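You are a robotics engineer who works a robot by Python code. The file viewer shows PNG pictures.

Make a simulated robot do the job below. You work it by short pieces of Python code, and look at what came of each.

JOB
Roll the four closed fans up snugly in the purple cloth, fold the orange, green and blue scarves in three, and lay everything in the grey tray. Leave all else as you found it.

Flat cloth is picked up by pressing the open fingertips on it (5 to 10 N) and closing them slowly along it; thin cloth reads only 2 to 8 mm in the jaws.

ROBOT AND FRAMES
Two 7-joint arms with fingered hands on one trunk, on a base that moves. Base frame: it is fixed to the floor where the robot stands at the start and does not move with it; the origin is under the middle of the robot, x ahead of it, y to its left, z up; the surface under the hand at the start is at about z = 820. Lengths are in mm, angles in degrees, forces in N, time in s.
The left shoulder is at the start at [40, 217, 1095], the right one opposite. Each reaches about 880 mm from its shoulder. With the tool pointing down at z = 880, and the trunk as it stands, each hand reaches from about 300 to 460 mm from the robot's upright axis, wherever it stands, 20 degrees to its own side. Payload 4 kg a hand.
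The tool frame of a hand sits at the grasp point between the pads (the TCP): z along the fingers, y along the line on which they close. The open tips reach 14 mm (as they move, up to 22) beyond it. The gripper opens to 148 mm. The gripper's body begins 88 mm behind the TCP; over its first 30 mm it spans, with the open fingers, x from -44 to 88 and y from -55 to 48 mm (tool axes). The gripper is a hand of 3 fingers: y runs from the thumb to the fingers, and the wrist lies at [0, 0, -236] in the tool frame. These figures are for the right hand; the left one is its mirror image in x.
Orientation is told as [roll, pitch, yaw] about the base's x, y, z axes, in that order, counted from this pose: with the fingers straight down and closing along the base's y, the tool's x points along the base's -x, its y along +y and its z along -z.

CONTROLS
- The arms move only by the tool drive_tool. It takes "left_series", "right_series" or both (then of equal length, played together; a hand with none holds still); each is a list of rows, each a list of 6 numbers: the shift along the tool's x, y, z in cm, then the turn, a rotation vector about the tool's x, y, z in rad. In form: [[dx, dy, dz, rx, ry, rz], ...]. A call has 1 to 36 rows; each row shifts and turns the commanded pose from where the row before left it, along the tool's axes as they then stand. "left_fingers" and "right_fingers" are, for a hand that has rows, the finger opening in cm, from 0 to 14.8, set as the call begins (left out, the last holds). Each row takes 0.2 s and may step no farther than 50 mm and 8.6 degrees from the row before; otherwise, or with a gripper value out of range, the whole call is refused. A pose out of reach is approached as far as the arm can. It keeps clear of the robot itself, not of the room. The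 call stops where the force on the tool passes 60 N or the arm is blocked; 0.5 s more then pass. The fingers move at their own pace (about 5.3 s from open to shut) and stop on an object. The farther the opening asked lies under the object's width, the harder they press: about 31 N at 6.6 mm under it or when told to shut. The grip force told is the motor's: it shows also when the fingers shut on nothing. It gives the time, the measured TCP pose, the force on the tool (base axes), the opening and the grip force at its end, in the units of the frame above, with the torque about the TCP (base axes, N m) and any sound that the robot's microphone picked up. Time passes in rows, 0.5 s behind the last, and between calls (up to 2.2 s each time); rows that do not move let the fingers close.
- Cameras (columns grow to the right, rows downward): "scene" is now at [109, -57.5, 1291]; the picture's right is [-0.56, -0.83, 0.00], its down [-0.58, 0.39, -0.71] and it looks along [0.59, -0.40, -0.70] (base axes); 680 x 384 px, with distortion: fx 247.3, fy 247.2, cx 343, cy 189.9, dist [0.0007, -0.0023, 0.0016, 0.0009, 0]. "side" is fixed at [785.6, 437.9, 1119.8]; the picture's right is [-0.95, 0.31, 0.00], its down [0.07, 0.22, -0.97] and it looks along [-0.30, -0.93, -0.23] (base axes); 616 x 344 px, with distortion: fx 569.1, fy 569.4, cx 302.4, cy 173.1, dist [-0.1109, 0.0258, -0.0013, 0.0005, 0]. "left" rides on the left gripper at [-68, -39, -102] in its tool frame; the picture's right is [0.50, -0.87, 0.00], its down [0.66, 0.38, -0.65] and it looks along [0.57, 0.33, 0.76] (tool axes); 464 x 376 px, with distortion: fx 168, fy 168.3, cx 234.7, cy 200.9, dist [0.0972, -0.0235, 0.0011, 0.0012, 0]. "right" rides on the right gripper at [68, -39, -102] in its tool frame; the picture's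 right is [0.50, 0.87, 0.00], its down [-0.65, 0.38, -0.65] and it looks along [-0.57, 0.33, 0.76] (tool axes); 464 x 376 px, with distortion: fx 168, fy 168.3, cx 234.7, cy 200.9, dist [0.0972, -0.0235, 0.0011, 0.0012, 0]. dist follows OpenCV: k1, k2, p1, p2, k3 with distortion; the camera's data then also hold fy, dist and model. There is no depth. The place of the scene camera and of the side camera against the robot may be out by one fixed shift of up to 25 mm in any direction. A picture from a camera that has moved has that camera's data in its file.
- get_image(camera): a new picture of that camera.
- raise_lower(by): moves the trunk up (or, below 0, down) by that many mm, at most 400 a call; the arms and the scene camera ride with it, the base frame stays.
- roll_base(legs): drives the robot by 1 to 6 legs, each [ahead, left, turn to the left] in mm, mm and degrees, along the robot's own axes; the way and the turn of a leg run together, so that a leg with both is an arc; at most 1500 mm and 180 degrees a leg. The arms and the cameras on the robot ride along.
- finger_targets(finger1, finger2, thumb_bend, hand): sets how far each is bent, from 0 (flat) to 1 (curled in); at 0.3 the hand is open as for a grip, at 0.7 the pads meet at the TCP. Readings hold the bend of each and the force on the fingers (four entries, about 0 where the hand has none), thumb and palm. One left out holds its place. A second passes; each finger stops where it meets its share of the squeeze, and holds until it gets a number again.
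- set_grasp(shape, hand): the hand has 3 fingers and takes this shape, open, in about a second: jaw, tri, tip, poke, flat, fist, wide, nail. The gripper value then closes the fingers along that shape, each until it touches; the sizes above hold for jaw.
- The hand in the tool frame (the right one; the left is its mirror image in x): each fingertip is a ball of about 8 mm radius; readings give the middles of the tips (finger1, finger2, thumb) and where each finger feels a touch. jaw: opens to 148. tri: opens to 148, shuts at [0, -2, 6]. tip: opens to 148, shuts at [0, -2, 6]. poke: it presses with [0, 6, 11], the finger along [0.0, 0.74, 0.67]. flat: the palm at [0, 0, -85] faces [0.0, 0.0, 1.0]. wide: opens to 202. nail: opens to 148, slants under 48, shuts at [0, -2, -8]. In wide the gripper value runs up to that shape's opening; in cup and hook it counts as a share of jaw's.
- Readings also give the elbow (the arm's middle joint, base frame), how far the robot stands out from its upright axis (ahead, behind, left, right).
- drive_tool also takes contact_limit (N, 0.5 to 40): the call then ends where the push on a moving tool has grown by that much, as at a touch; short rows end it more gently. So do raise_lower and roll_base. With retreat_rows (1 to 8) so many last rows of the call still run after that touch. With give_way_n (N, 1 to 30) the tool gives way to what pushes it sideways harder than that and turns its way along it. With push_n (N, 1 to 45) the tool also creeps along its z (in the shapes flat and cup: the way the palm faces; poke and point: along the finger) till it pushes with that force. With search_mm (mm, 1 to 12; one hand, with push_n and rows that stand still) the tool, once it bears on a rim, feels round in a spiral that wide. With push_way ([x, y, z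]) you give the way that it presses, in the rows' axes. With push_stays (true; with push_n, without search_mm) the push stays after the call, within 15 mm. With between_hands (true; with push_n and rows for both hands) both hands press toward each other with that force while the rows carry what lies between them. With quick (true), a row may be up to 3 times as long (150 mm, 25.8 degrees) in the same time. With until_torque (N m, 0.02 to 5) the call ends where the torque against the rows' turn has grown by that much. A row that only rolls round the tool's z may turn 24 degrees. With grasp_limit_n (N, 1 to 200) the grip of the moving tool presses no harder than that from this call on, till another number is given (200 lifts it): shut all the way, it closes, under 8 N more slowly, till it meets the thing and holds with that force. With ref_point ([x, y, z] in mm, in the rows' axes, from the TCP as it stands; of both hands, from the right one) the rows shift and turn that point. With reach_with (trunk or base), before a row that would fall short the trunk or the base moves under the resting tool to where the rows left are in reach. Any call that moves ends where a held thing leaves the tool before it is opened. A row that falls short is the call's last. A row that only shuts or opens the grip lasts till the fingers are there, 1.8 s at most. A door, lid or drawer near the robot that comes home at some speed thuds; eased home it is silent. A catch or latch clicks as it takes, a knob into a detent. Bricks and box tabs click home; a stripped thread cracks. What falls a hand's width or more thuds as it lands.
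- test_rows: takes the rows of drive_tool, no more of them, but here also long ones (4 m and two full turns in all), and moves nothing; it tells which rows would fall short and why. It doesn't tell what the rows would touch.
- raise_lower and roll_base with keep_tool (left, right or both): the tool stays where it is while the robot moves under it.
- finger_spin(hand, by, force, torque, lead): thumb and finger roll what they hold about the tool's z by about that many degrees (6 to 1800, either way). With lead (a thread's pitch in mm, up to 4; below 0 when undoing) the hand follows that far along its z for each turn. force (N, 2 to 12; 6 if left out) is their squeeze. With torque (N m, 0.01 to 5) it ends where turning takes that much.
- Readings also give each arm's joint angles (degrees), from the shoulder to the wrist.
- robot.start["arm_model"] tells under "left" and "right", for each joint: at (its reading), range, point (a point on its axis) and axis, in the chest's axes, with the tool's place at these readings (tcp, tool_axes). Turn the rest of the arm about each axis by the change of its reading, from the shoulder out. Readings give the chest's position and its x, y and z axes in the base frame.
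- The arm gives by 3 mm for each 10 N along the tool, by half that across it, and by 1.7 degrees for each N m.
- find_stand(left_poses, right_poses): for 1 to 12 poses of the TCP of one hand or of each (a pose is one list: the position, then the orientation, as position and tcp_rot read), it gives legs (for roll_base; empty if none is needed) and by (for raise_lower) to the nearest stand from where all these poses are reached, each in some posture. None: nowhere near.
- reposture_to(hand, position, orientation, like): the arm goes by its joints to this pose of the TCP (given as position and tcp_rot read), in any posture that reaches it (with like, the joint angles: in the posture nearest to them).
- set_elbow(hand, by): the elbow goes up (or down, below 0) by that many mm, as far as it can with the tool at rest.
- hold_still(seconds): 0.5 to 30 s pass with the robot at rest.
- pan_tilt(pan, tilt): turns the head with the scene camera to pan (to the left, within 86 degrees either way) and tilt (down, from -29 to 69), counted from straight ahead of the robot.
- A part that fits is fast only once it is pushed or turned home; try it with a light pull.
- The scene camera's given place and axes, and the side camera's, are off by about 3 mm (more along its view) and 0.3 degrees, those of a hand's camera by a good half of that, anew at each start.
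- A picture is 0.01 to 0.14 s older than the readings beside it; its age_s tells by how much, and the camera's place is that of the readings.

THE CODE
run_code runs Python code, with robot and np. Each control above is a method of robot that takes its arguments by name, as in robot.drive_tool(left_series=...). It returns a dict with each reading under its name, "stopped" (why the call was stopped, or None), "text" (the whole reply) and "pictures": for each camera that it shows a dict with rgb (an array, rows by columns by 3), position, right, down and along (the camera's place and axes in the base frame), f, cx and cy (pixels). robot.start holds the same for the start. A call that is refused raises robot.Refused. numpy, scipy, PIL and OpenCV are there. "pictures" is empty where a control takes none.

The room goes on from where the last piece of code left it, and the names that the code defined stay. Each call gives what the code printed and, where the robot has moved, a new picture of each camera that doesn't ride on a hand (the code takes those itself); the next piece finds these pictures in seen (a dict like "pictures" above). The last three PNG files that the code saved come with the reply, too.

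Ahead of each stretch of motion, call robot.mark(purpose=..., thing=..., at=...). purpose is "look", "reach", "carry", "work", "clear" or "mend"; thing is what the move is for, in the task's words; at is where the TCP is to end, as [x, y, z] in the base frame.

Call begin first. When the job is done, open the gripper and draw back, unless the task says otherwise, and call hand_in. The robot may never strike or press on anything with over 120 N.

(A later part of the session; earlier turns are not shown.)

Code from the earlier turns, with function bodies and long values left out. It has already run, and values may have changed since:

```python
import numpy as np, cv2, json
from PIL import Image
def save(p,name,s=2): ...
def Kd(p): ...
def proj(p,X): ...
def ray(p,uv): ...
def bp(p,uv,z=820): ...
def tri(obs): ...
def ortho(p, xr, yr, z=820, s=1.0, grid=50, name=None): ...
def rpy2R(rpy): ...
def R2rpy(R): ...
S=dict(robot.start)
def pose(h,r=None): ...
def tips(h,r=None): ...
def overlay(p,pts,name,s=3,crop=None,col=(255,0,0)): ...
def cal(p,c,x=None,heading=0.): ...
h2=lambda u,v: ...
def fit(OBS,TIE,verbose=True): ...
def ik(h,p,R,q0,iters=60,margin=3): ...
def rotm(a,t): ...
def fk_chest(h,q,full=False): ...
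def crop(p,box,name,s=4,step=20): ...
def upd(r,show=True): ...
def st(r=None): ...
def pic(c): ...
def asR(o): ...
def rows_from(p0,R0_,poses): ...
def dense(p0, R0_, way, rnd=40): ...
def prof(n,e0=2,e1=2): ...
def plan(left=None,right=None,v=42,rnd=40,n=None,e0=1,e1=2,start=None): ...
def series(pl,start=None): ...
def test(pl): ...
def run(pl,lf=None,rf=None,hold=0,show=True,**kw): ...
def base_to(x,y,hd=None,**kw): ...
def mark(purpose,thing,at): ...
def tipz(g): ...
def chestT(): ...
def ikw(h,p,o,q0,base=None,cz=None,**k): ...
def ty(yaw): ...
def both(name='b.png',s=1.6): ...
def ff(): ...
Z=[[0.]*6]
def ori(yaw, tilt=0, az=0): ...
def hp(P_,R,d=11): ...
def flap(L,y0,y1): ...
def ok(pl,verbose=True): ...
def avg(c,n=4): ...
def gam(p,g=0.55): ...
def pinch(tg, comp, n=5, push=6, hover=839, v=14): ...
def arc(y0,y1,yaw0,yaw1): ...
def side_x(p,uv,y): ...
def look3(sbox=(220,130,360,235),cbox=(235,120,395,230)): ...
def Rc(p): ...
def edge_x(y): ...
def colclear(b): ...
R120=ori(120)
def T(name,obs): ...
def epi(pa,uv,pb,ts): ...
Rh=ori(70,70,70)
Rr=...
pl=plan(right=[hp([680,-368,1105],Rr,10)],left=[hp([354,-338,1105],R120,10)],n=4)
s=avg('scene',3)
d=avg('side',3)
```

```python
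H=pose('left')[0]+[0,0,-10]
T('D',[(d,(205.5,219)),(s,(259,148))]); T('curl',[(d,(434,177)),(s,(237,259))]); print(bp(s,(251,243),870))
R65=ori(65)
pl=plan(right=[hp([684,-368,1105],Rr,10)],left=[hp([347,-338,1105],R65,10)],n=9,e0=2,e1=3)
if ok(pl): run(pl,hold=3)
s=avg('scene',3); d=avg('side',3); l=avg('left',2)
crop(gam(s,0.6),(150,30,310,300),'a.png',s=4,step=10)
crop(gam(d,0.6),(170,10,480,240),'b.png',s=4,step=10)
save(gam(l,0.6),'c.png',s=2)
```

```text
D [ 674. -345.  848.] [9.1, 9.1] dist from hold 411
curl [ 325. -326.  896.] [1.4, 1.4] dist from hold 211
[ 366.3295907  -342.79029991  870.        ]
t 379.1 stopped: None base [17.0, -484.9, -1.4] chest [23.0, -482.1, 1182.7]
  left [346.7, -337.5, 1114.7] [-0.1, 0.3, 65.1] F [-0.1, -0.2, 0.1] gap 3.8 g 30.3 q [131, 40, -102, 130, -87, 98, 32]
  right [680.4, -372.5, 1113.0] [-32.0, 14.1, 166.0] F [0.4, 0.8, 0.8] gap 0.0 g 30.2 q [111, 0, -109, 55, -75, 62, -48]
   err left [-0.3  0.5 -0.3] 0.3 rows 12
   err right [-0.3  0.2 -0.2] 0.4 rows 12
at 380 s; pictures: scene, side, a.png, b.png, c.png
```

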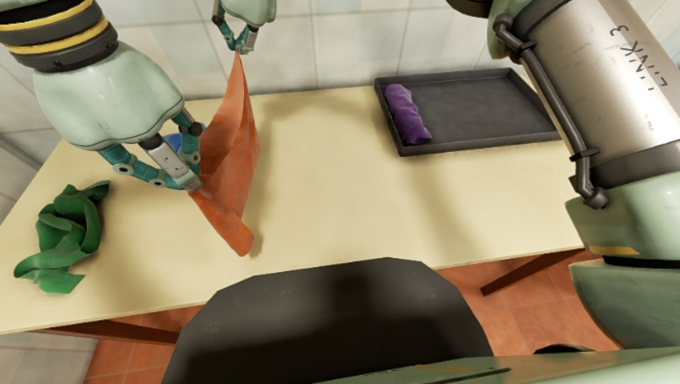

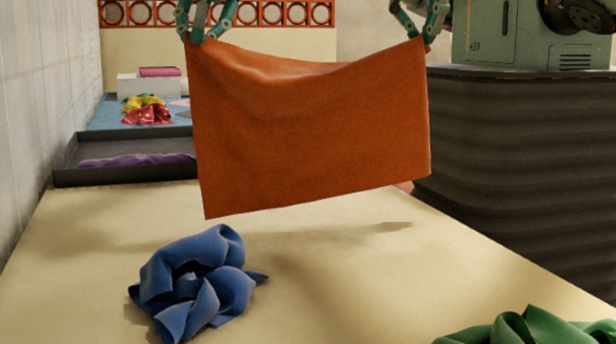

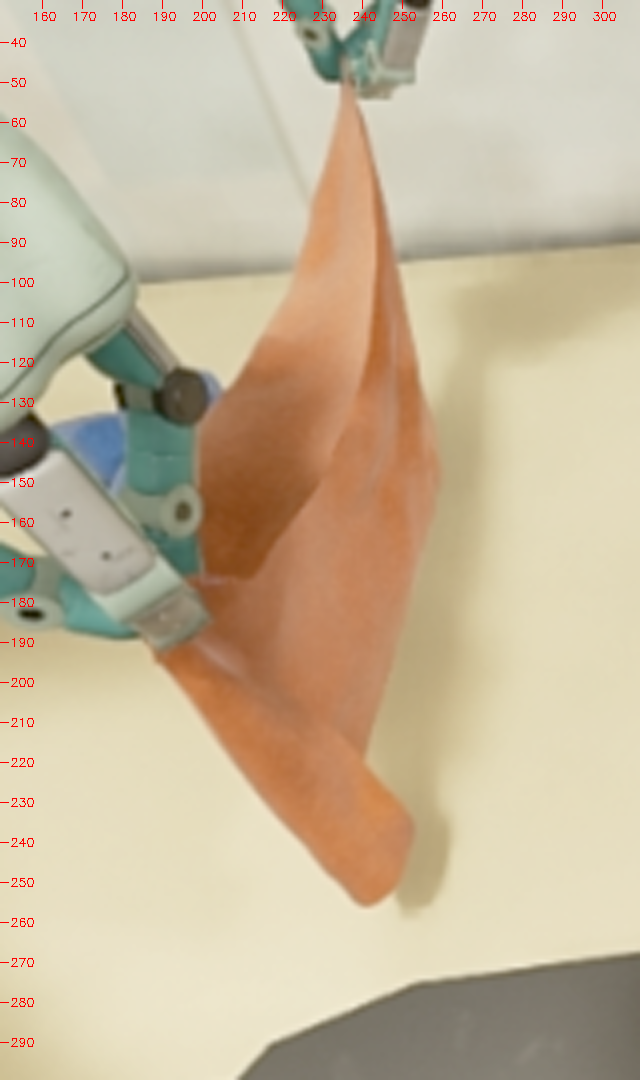

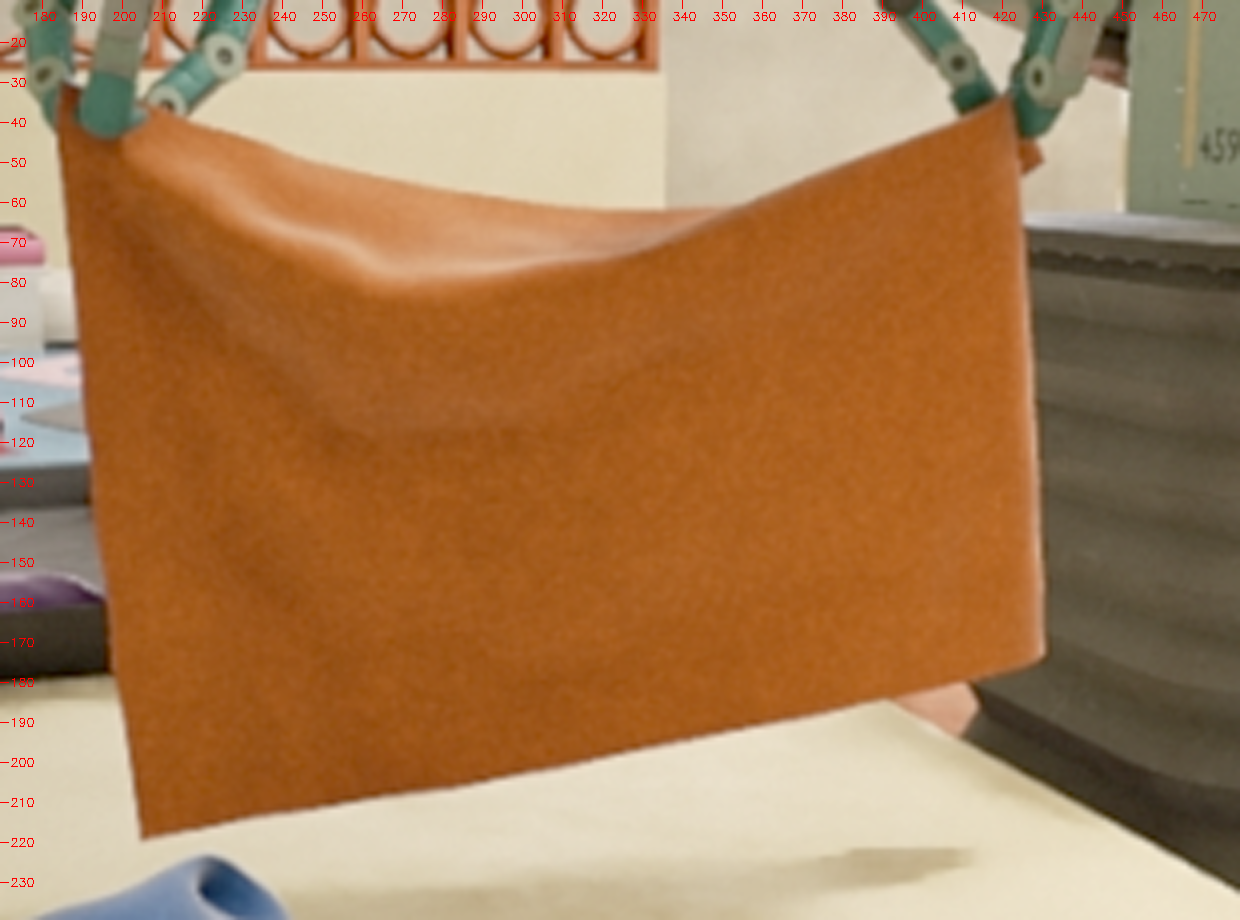

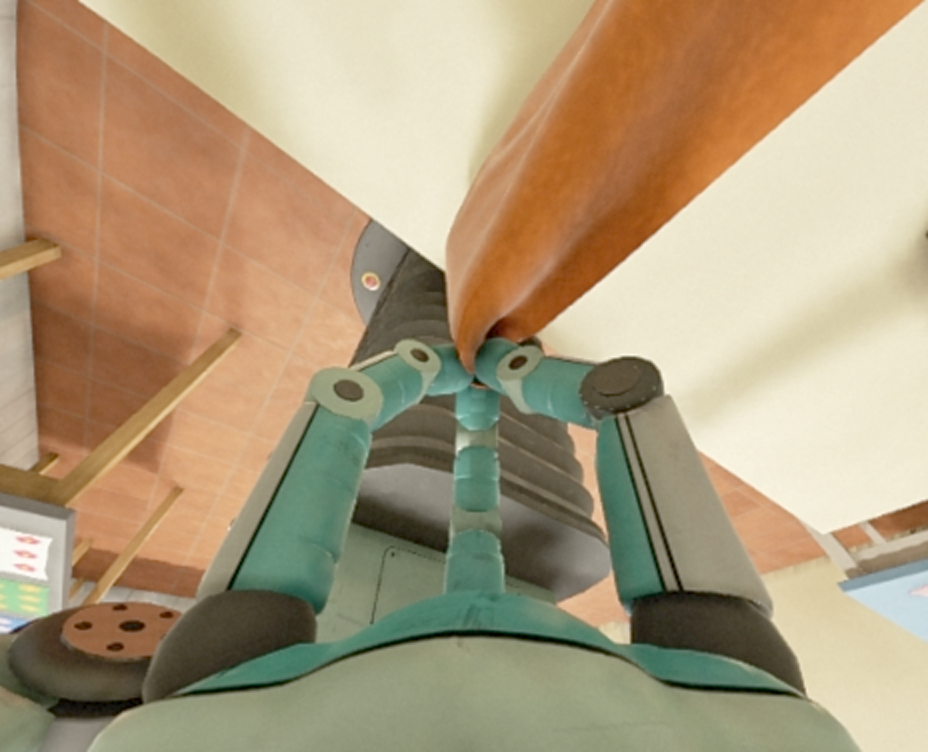

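```python
mark('work','orange scarf',[690,-400,842])
Rr1=ori(170,28,15)
pl=plan(right=[hp([692,-680,1095],Rr1,10)],left=[hp([345,-650,1095],R65,10)],v=30,e0=3,e1=4)
pl2=plan(right=[hp([692,-615,1010],Rr1,10),hp([692,-450,868],Rr1,10),hp([692,-400,836],Rr1,10)],left=[hp([345,-585,1010],R65,10),hp([345,-420,868],R65,10),hp([345,-370,836],R65,10)],v=26,e0=2,e1=3,start={h:pl[h][-1] for h in pl})
print(test(pl)); print(test({h:pl[h]+pl2[h][1:] for h in pl}) if len(pl['left'])+len(pl2['left'])<37 else 'long')
```

```text
every row is in reach
left fingertips at the last pose, as now bent (base frame): [[342.0, -645.0, 1099.0], [340.0, -657.0, 1098.0], [353.0, -655.0, 1099.0]]
right fingertips at the last pose, as now bent (base frame): [[700.0, -684.0, 1100.0], [691.0, -685.0, 1097.0], [692.0, -675.0, 1099.0]]
every row is in reach
left fingertips at the last pose, as now bent (base frame): [[343.0, -364.0, 841.0], [342.0, -376.0, 840.0], [355.0, -374.0, 841.0]]
right fingertips at the last pose, as now bent (base frame): [[699.0, -403.0, 841.0], [690.0, -405.0, 839.0], [691.0, -395.0, 841.0]]
at 380 s; pictures: scene, side
```

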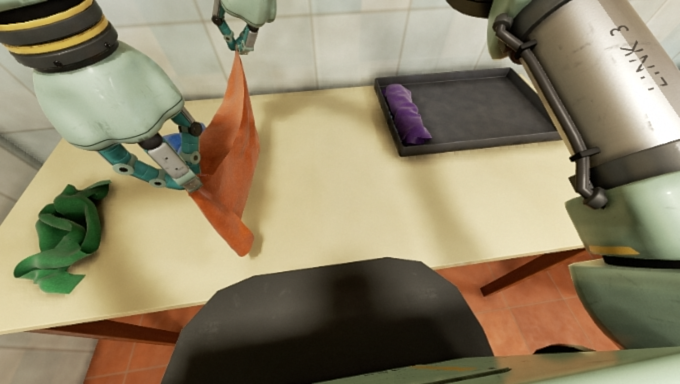

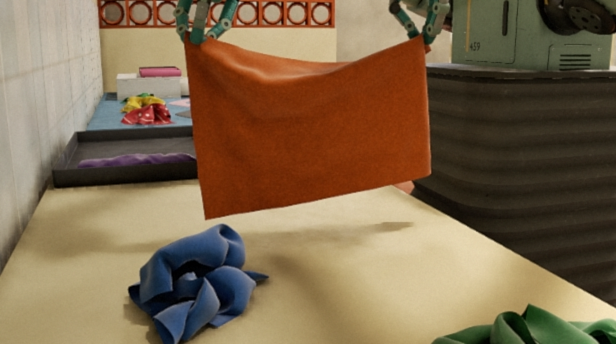

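```python
pl=plan(right=[hp([705,-665,1098],Rr1,10)],left=[hp([355,-640,1098],R65,10)],v=30,e0=3,e1=4)
if ok(pl): run(pl,hold=1)
pl2=plan(right=[hp([705,-610,1010],Rr1,10),hp([705,-450,872],Rr1,10),hp([705,-400,840],Rr1,10)],left=[hp([355,-585,1010],R65,10),hp([355,-425,872],R65,10),hp([355,-375,840],R65,10)],v=24,e0=2,e1=3)
if ok(pl2): run(pl2,hold=2)
s=avg('scene',3); d=avg('side',3)
ortho(gam(s,0.7),(240,800),(-760,-260),z=824,s=1.8,grid=50,name='a.png')
crop(gam(d,0.6),(150,120,450,260),'b.png',s=4,step=10);
```

```text
t 384.1 stopped: None base [17.0, -484.9, -1.4] chest [23.2, -485.3, 1182.3]
  left [354.2, -640.7, 1106.6] [0.0, -0.3, 64.9] F [0.7, 0.0, -0.1] gap 3.8 g 30.1 q [125, -9, -96, 92, -84, 94, 43]
  right [701.2, -666.9, 1106.0] [-12.8, 25.2, 167.4] F [0.2, 1.0, 0.3] gap 0.0 g 29.7 q [122, 25, -125, 74, -86, 64, -56]
   err left [-0.8 -0.7 -1.4] 0.3 rows 15
   err right [ 0.7 -0.7 -0.8] 0.3 rows 15
t 389.3 stopped: None base [17.0, -484.8, -1.4] chest [23.5, -482.6, 1181.7]
  left [355.9, -374.7, 850.6] [0.0, -0.2, 64.9] F [0.1, 0.4, 1.1] gap 3.8 g 30.3 q [104, 23, -129, 133, -123, 67, 68]
  right [700.9, -400.8, 849.2] [-12.8, 25.0, 166.9] F [0.2, 0.6, -0.2] gap 0.0 g 29.9 q [90, -11, -125, 48, -102, 52, -27]
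   err left [0.9 0.3 0.6] 0.2 rows 20
   err right [0.4 0.4 0.4] 0.3 rows 20
at 389 s; pictures: scene, side, a.png, b.png
```

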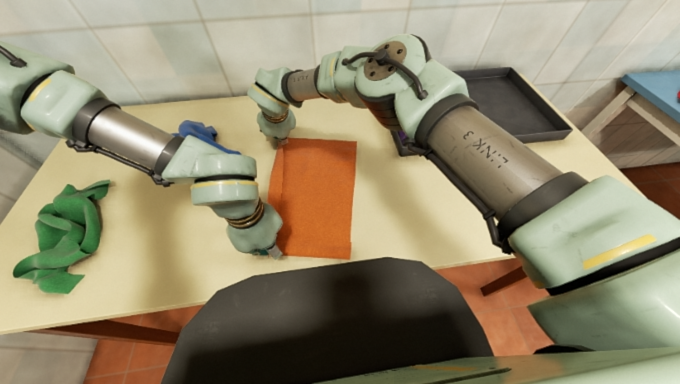

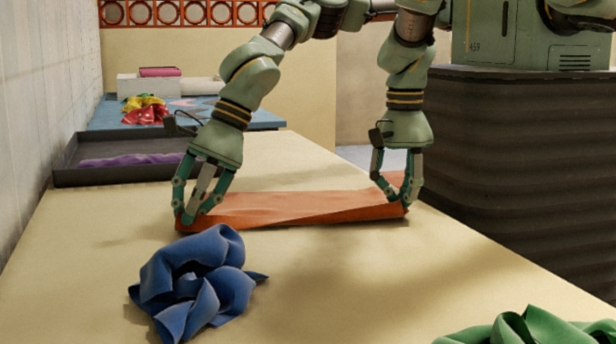

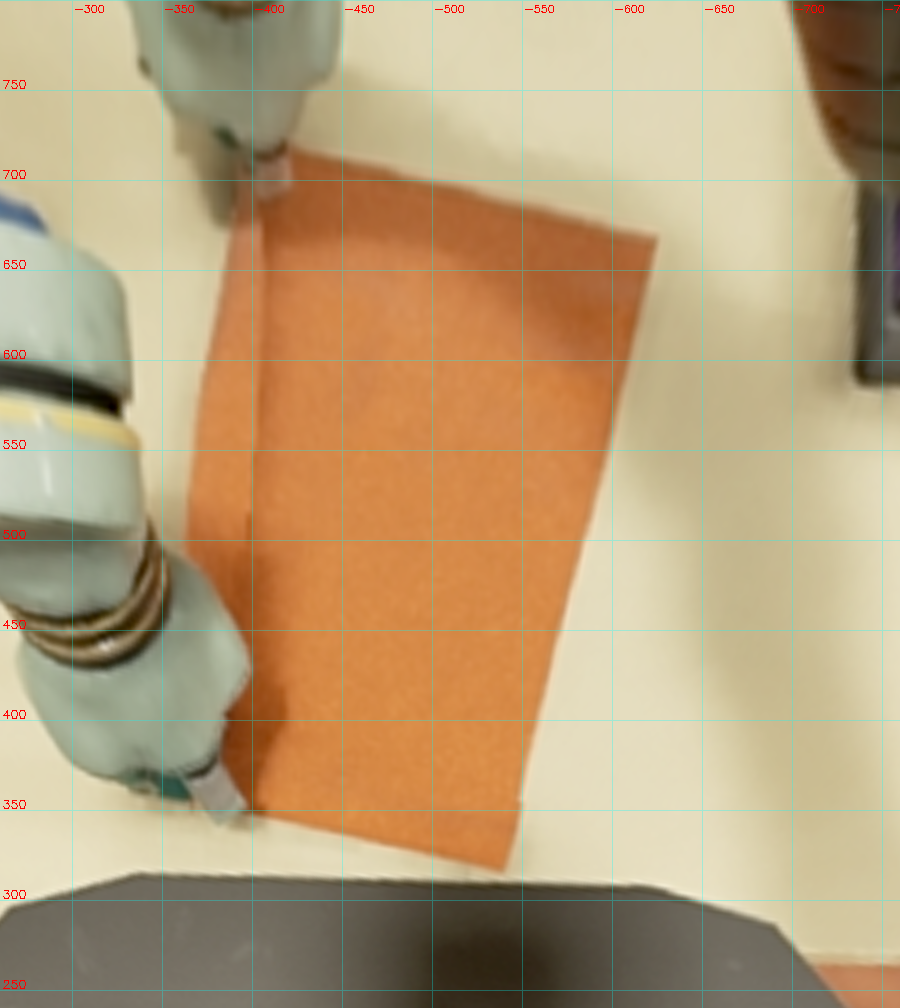

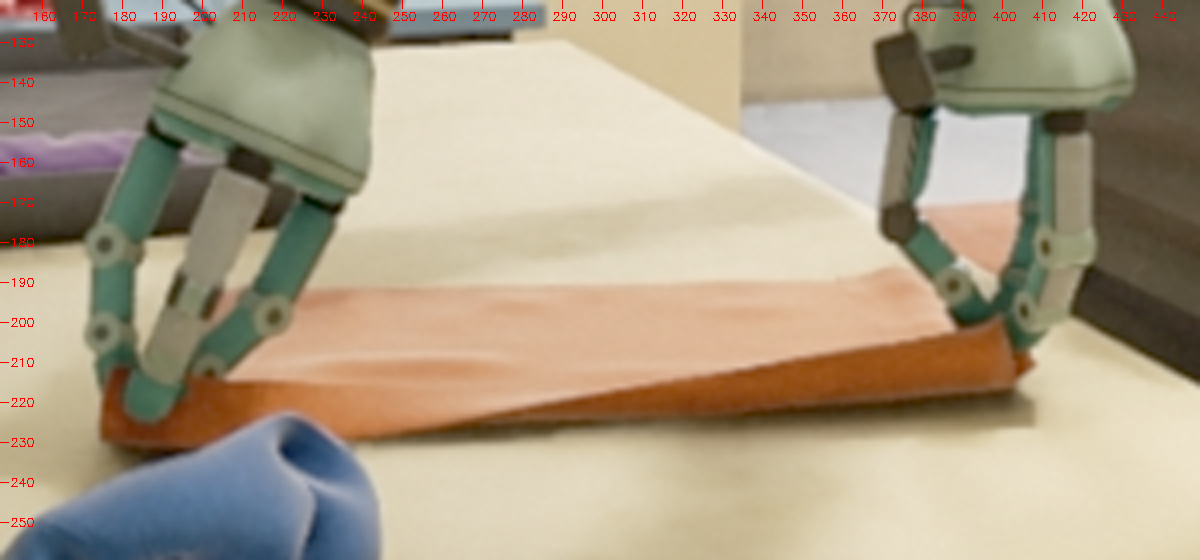

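```python
l=avg('left',3); r=avg('right',3)
save(gam(l,0.7),'a.png',s=2.5); save(gam(r,0.7),'b.png',s=2.5)
crop(gam(s,0.7),(240,200,380,280),'c.png',s=9,step=10);
```

```text
at 389 s; pictures: a.png, b.png, c.png
```

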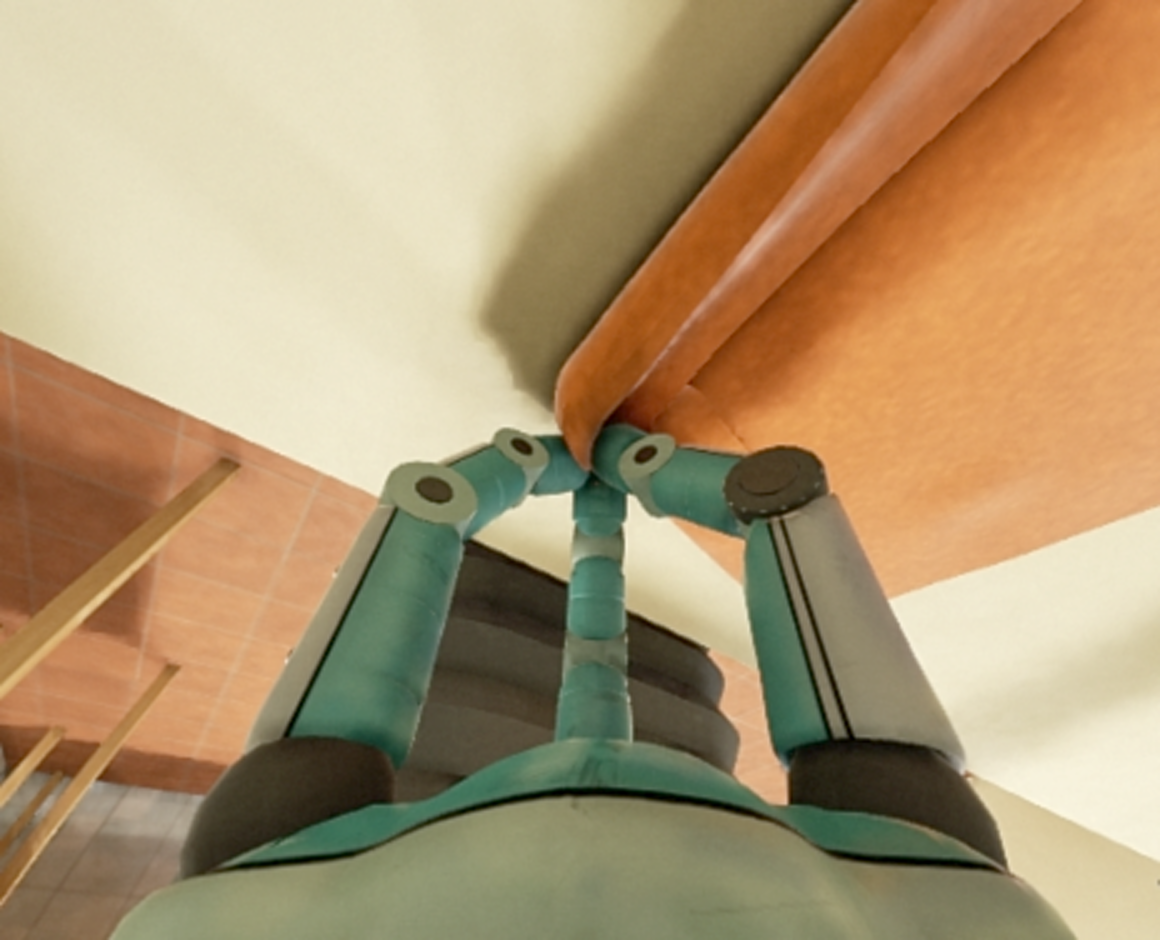

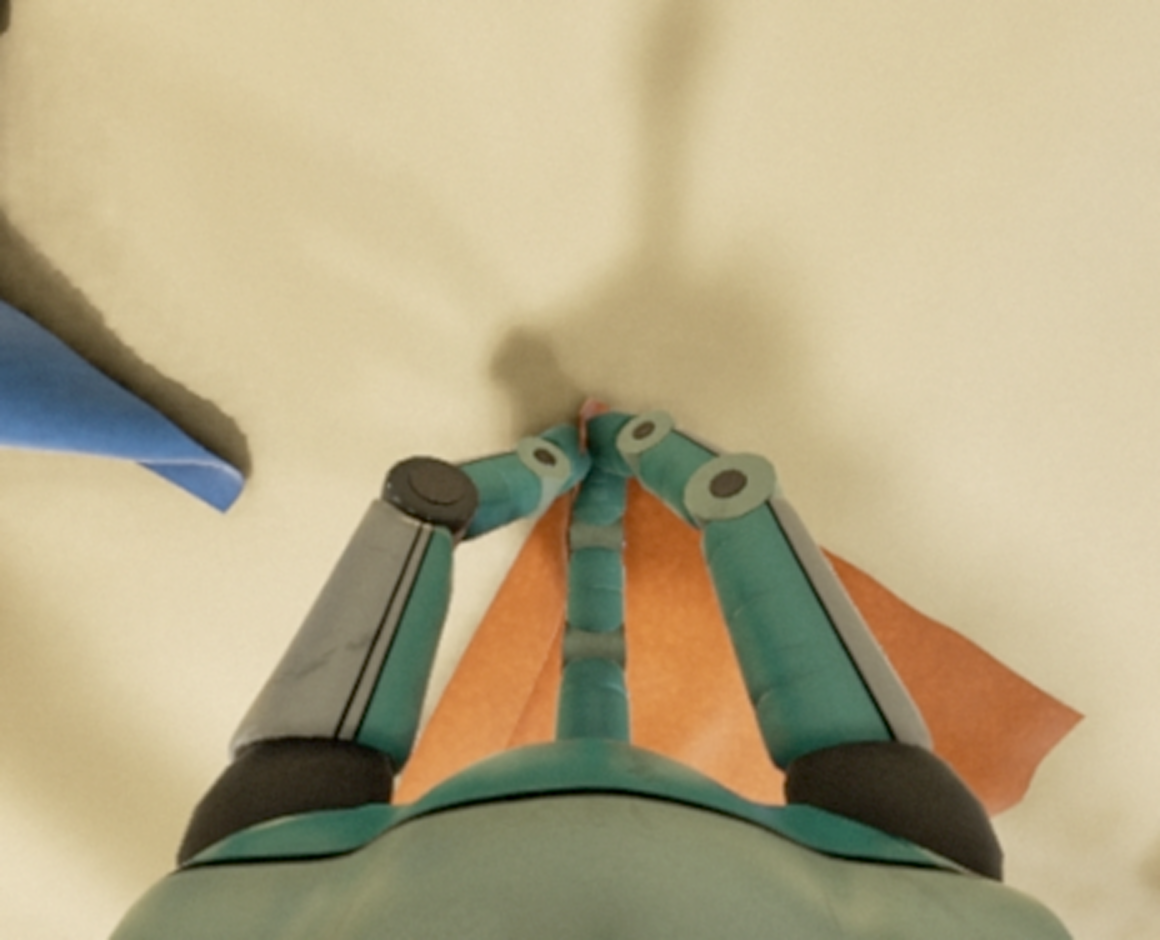

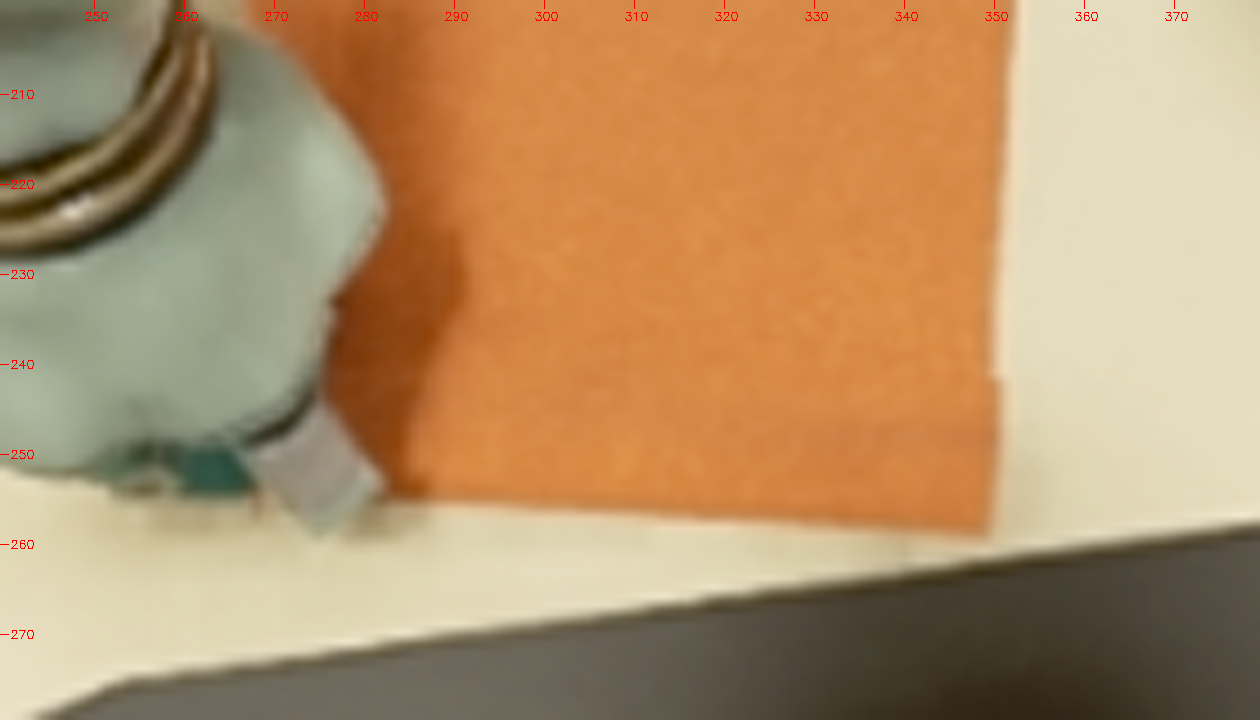

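```python
mark('clear','orange scarf',[700,-385,900])
upd(robot.drive_tool(left_series=Z*5,right_series=Z*5,left_fingers=3.6,right_fingers=3.6))
s=avg('scene',3); d=avg('side',3); l=avg('left',2)
ortho(gam(s,0.7),(240,800),(-760,-260),z=824,s=1.8,grid=50,name='a.png')
crop(gam(d,0.6),(150,150,450,260),'b.png',s=4,step=10)
save(gam(l,0.7),'c.png',s=2)
```

```text
t 391.1 stopped: None base [17.0, -484.9, -1.4] chest [23.5, -482.4, 1181.7]
  left [355.6, -375.0, 850.4] [0.0, -0.2, 64.9] F [-0.2, 0.4, 0.5] gap 35.8 g 0.0 q [104, 23, -129, 133, -123, 67, 68]
  right [700.8, -401.2, 849.5] [-12.8, 25.1, 166.9] F [0.8, 0.7, 0.1] gap 39.2 g 0.0 q [90, -11, -125, 48, -102, 52, -27]
at 391 s; pictures: scene, side, a.png, b.png, c.png
```

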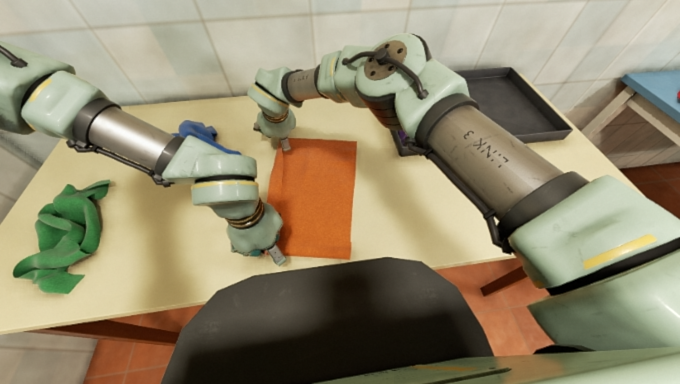

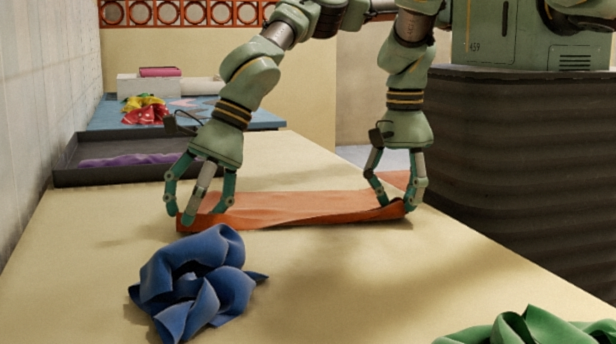

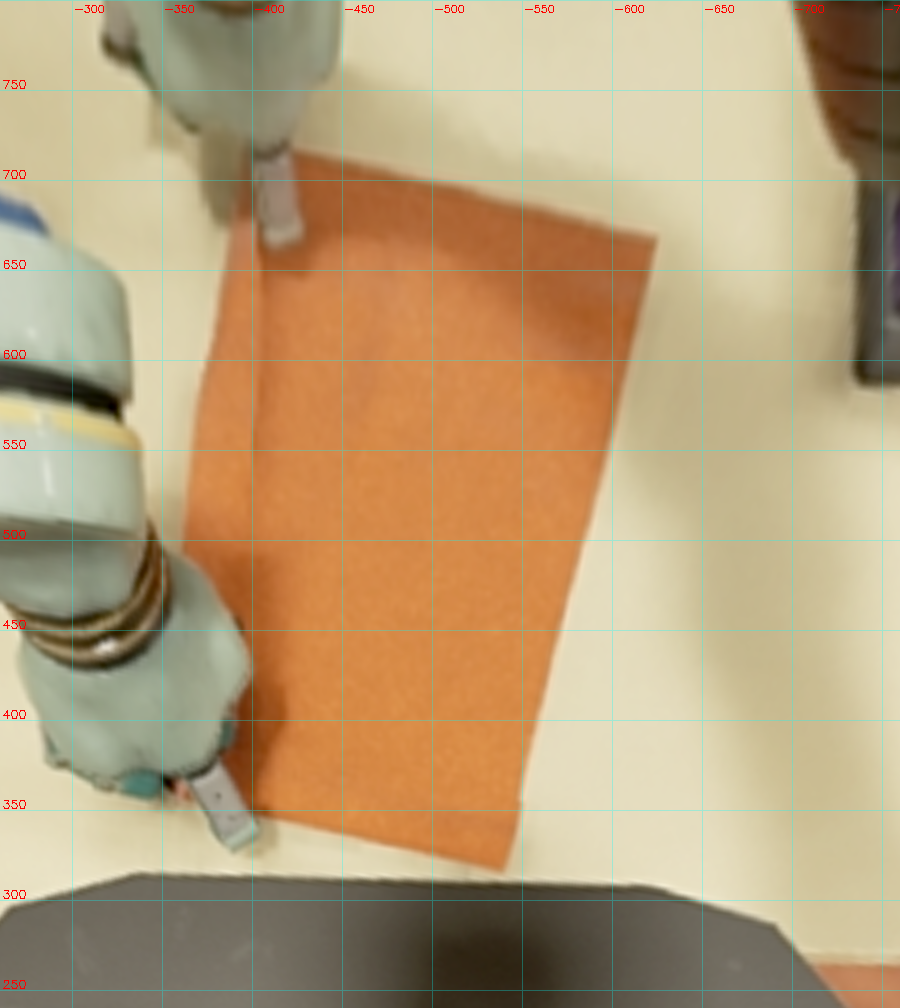

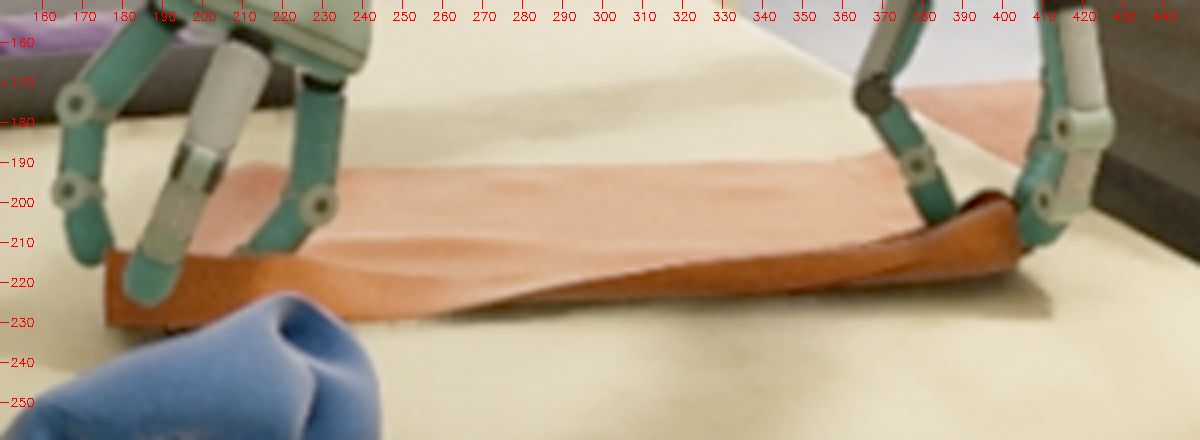

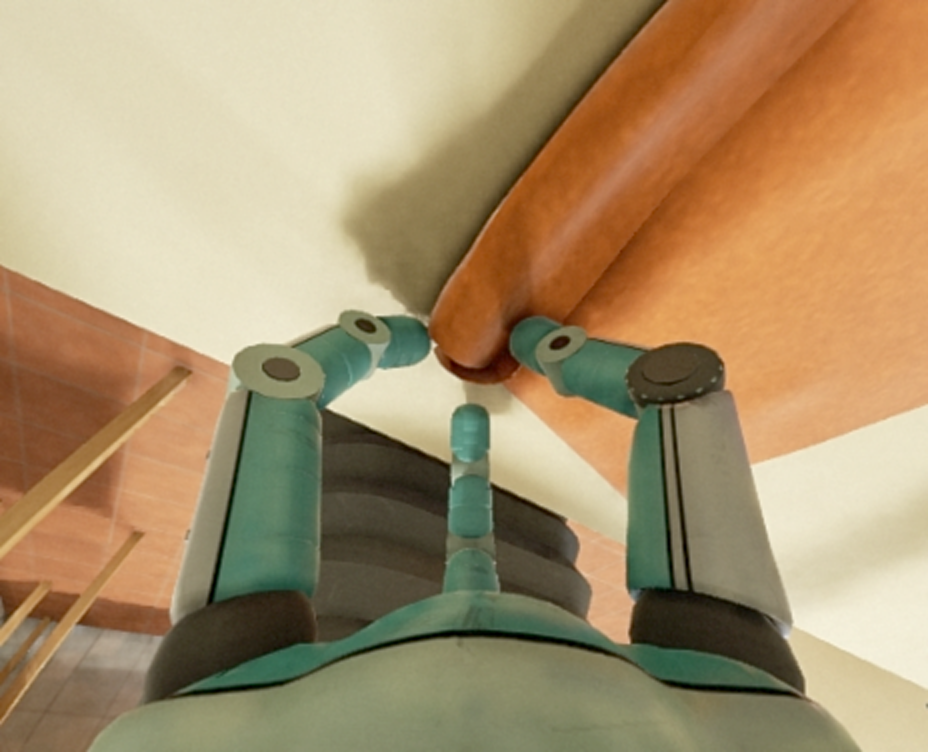

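```python
mark('reach','orange scarf',[643,-610,880])
R152=ori(152)
Rl=ori(60,18,-25)
pl=plan(right=[([700,-410,900],Rr1),([670,-560,905],ori(158,8,0)),([648,-606,880],R152)],
        left=[([358,-370,915],R65),([560,-340,930],ori(62,8,-25)),([690,-385,895],Rl)],v=40,rnd=30)
if ok(pl):
    run(pl,rf=38,lf=40)
    s=avg('scene',3); d=avg('side',3); l=avg('left',3); r=avg('right',3)
    a=ortho(gam(r,0.7),(590,730),(-680,-540),z=822.5,s=5,grid=20)
    b=ortho(gam(l,0.7),(630,770),(-470,-330),z=830,s=5,grid=20)
    Image.fromarray(np.hstack([b,a])).save('a.png')
    crop(gam(d,0.6),(150,150,450,260),'b.png',s=4,step=10)
    ortho(gam(s,0.7),(240,800),(-760,-260),z=824,s=1.8,grid=50,name='c.png')
```

```text
t 394.6 stopped: None base [17.0, -484.8, -1.4] chest [24.5, -483.5, 1182.7]
  left [690.6, -385.5, 894.6] [-18.0, -1.3, 60.4] F [0.3, 0.1, 0.1] gap 38.9 g 0.2 q [99, 18, -121, 69, -95, 59, 5]
  right [648.5, -606.7, 880.6] [0.1, 0.1, 152.1] F [0.9, -0.1, -0.3] gap 39.1 g 0.0 q [97, 9, -125, 55, -86, 80, -48]
   err left [ 0.6 -0.5 -0.4] 0.3 rows 12
   err right [ 0.5 -0.7  0.6] 0.2 rows 12
at 395 s; pictures: scene, side, a.png, b.png, c.png
```

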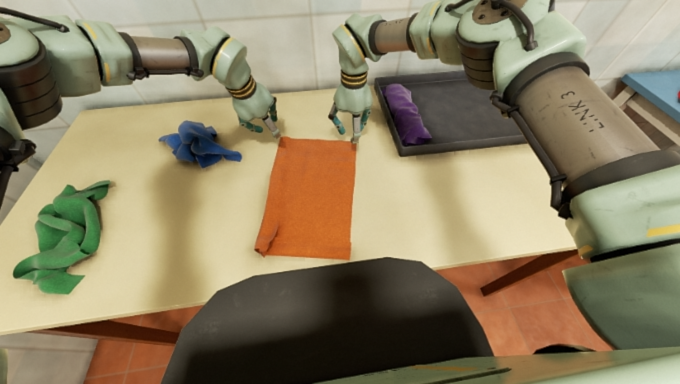

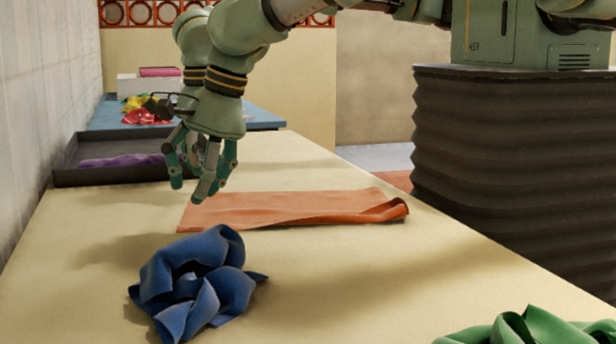

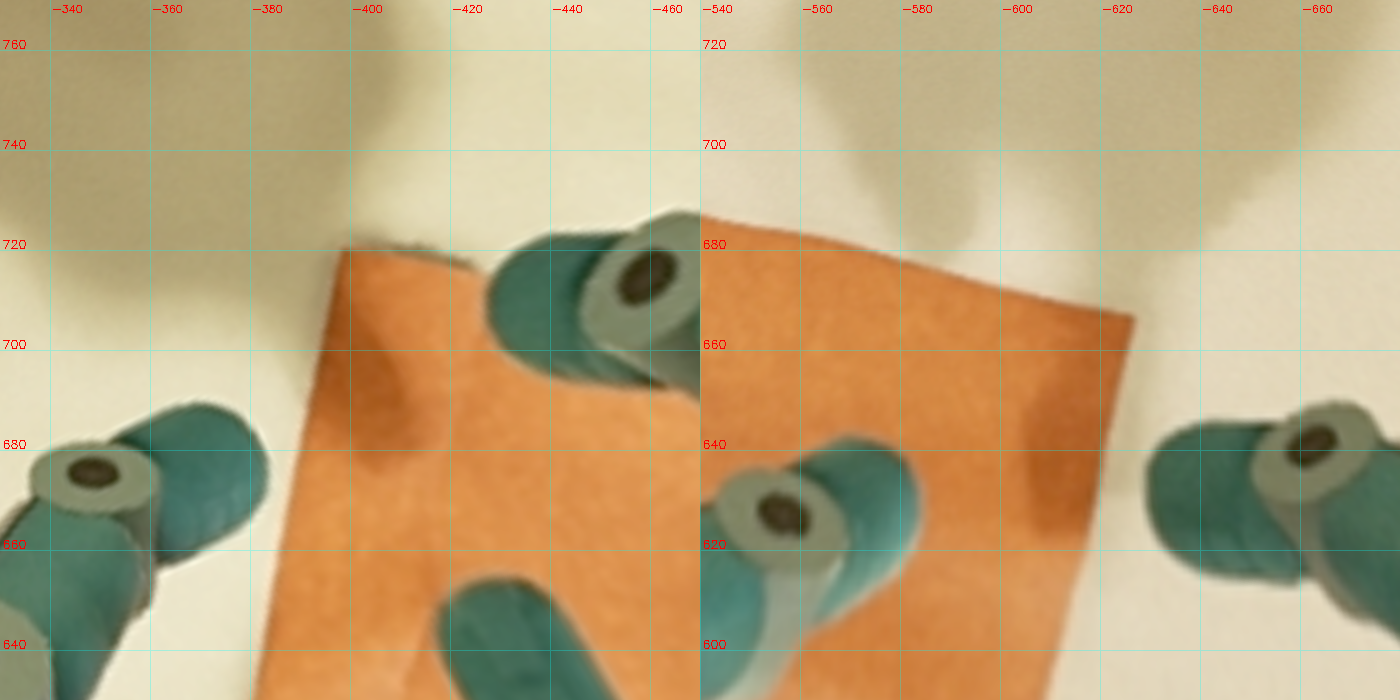

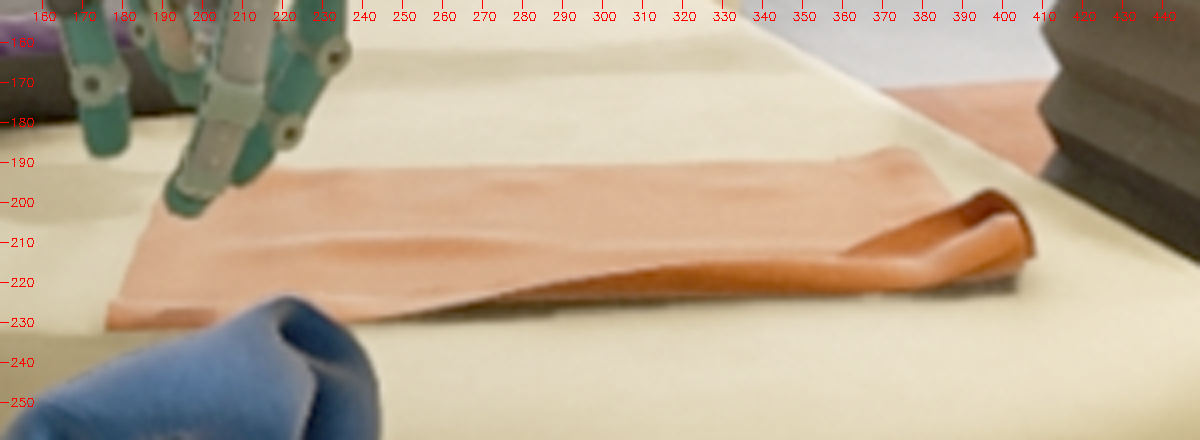

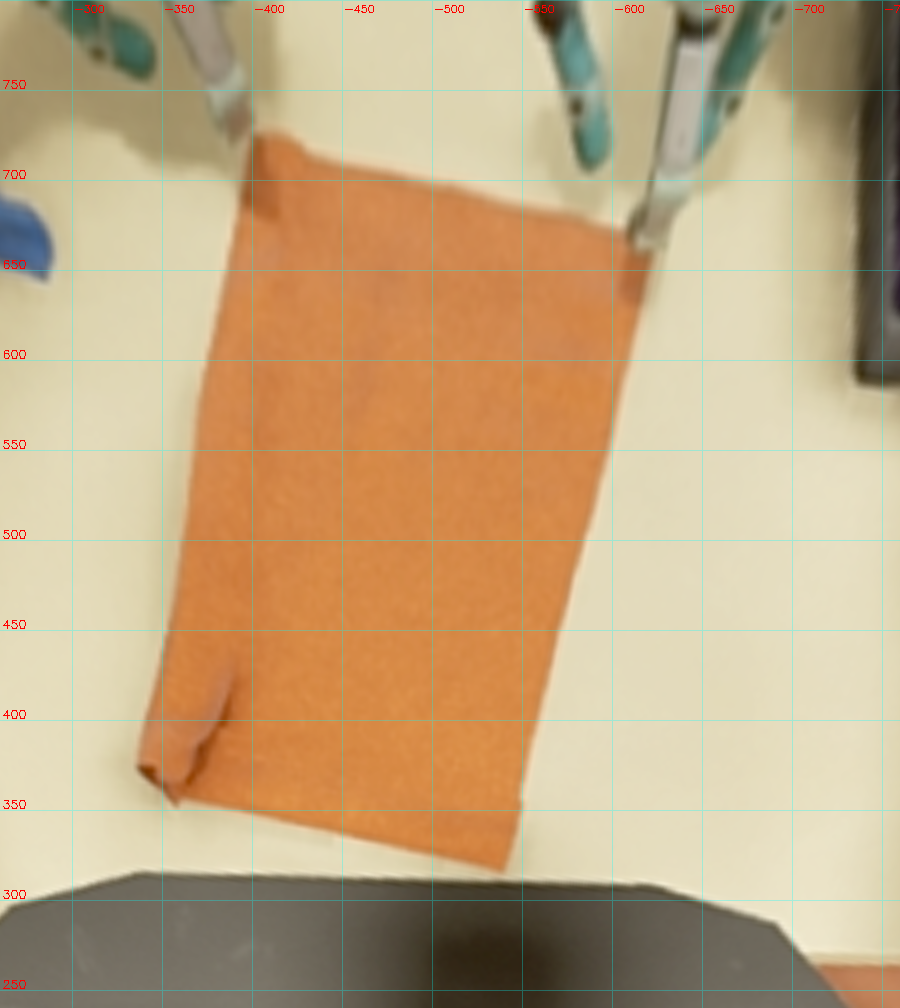

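```python
def cpt(Cn,az_u,az_v,u,v):
    return np.array(Cn,float)+u*np.array([np.cos(np.radians(az_u)),np.sin(np.radians(az_u))])+v*np.array([np.cos(np.radians(az_v)),np.sin(np.radians(az_v))])
pr=cpt((666,-627),166.7,76.5,18.5,18.5); print(pr)
Rl=ori(122,9,32)
st_=cpt((720,-398),167,257,20,48); print(st_)
mark('reach','orange scarf',[*pr,836])
pl=plan(right=[([*pr,860],R152),([*pr,839],R152)],left=[([*(st_+[0,10]),875],ori(100,12,10)),([*st_,848],Rl)],v=40,rnd=10,e1=3)
if ok(pl):
    run(pl,lf=38)
    upd(robot.drive_tool(right_series=Z*4,push_n=7),show=False)
    upd(robot.drive_tool(right_series=Z*8,right_fingers=0,push_n=7,grasp_limit_n=30))
    print(S['right_fingertips'],tips('left'))
    l=avg('left',3); r=avg('right',3)
    crop(gam(r,0.7),(140,90,340,260),'a.png',s=5,step=20)
    crop(gam(l,0.7),(100,60,360,280),'b.png',s=4,step=20)
```

```text
[ 652.31493008 -604.75523633]
[ 689.7149481  -440.27074202]
t 398.3 stopped: None base [17.0, -484.9, -1.4] chest [24.5, -484.1, 1182.7]
  left [689.0, -439.7, 848.6] [-9.1, -0.1, 122.0] F [-0.3, 0.4, 0.0] gap 37.4 g 0.0 q [91, -3, -125, 39, -93, 78, 51]
  right [652.4, -604.5, 838.2] [0.1, 0.1, 152.1] F [0.4, -0.2, 0.3] gap 39.1 g 0.0 q [92, 7, -125, 50, -86, 78, -49]
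   err left [-0.7  0.6  0.6] 0.1 rows 11
   err right [ 0.1  0.3 -0.8] 0.2 rows 11
t 403.3 stopped: None base [17.0, -484.8, -1.4] chest [23.6, -484.0, 1182.7]
  left [688.7, -439.3, 849.0] [-9.1, -0.1, 122.0] F [-0.6, 0.3, 0.0] gap 37.4 g 0.1 q [91, -3, -125, 39, -93, 78, 51]
  right [653.2, -604.0, 836.5] [0.0, 0.3, 152.1] F [0.6, -1.1, 7.1] gap 0.0 g 29.9 q [92, 7, -125, 49, -86, 77, -49]
[[7.5, 4.0, 6.0], [-6.9, 1.3, 6.4], [0.0, -6.2, 5.2]] [[ 665.35616097 -426.5137795   841.18221614]
 [ 690.41133692 -465.33595827  841.31103368]
 [ 712.21831639 -424.83655574  847.34543843]]
at 403 s; pictures: scene, side, a.png, b.png
```

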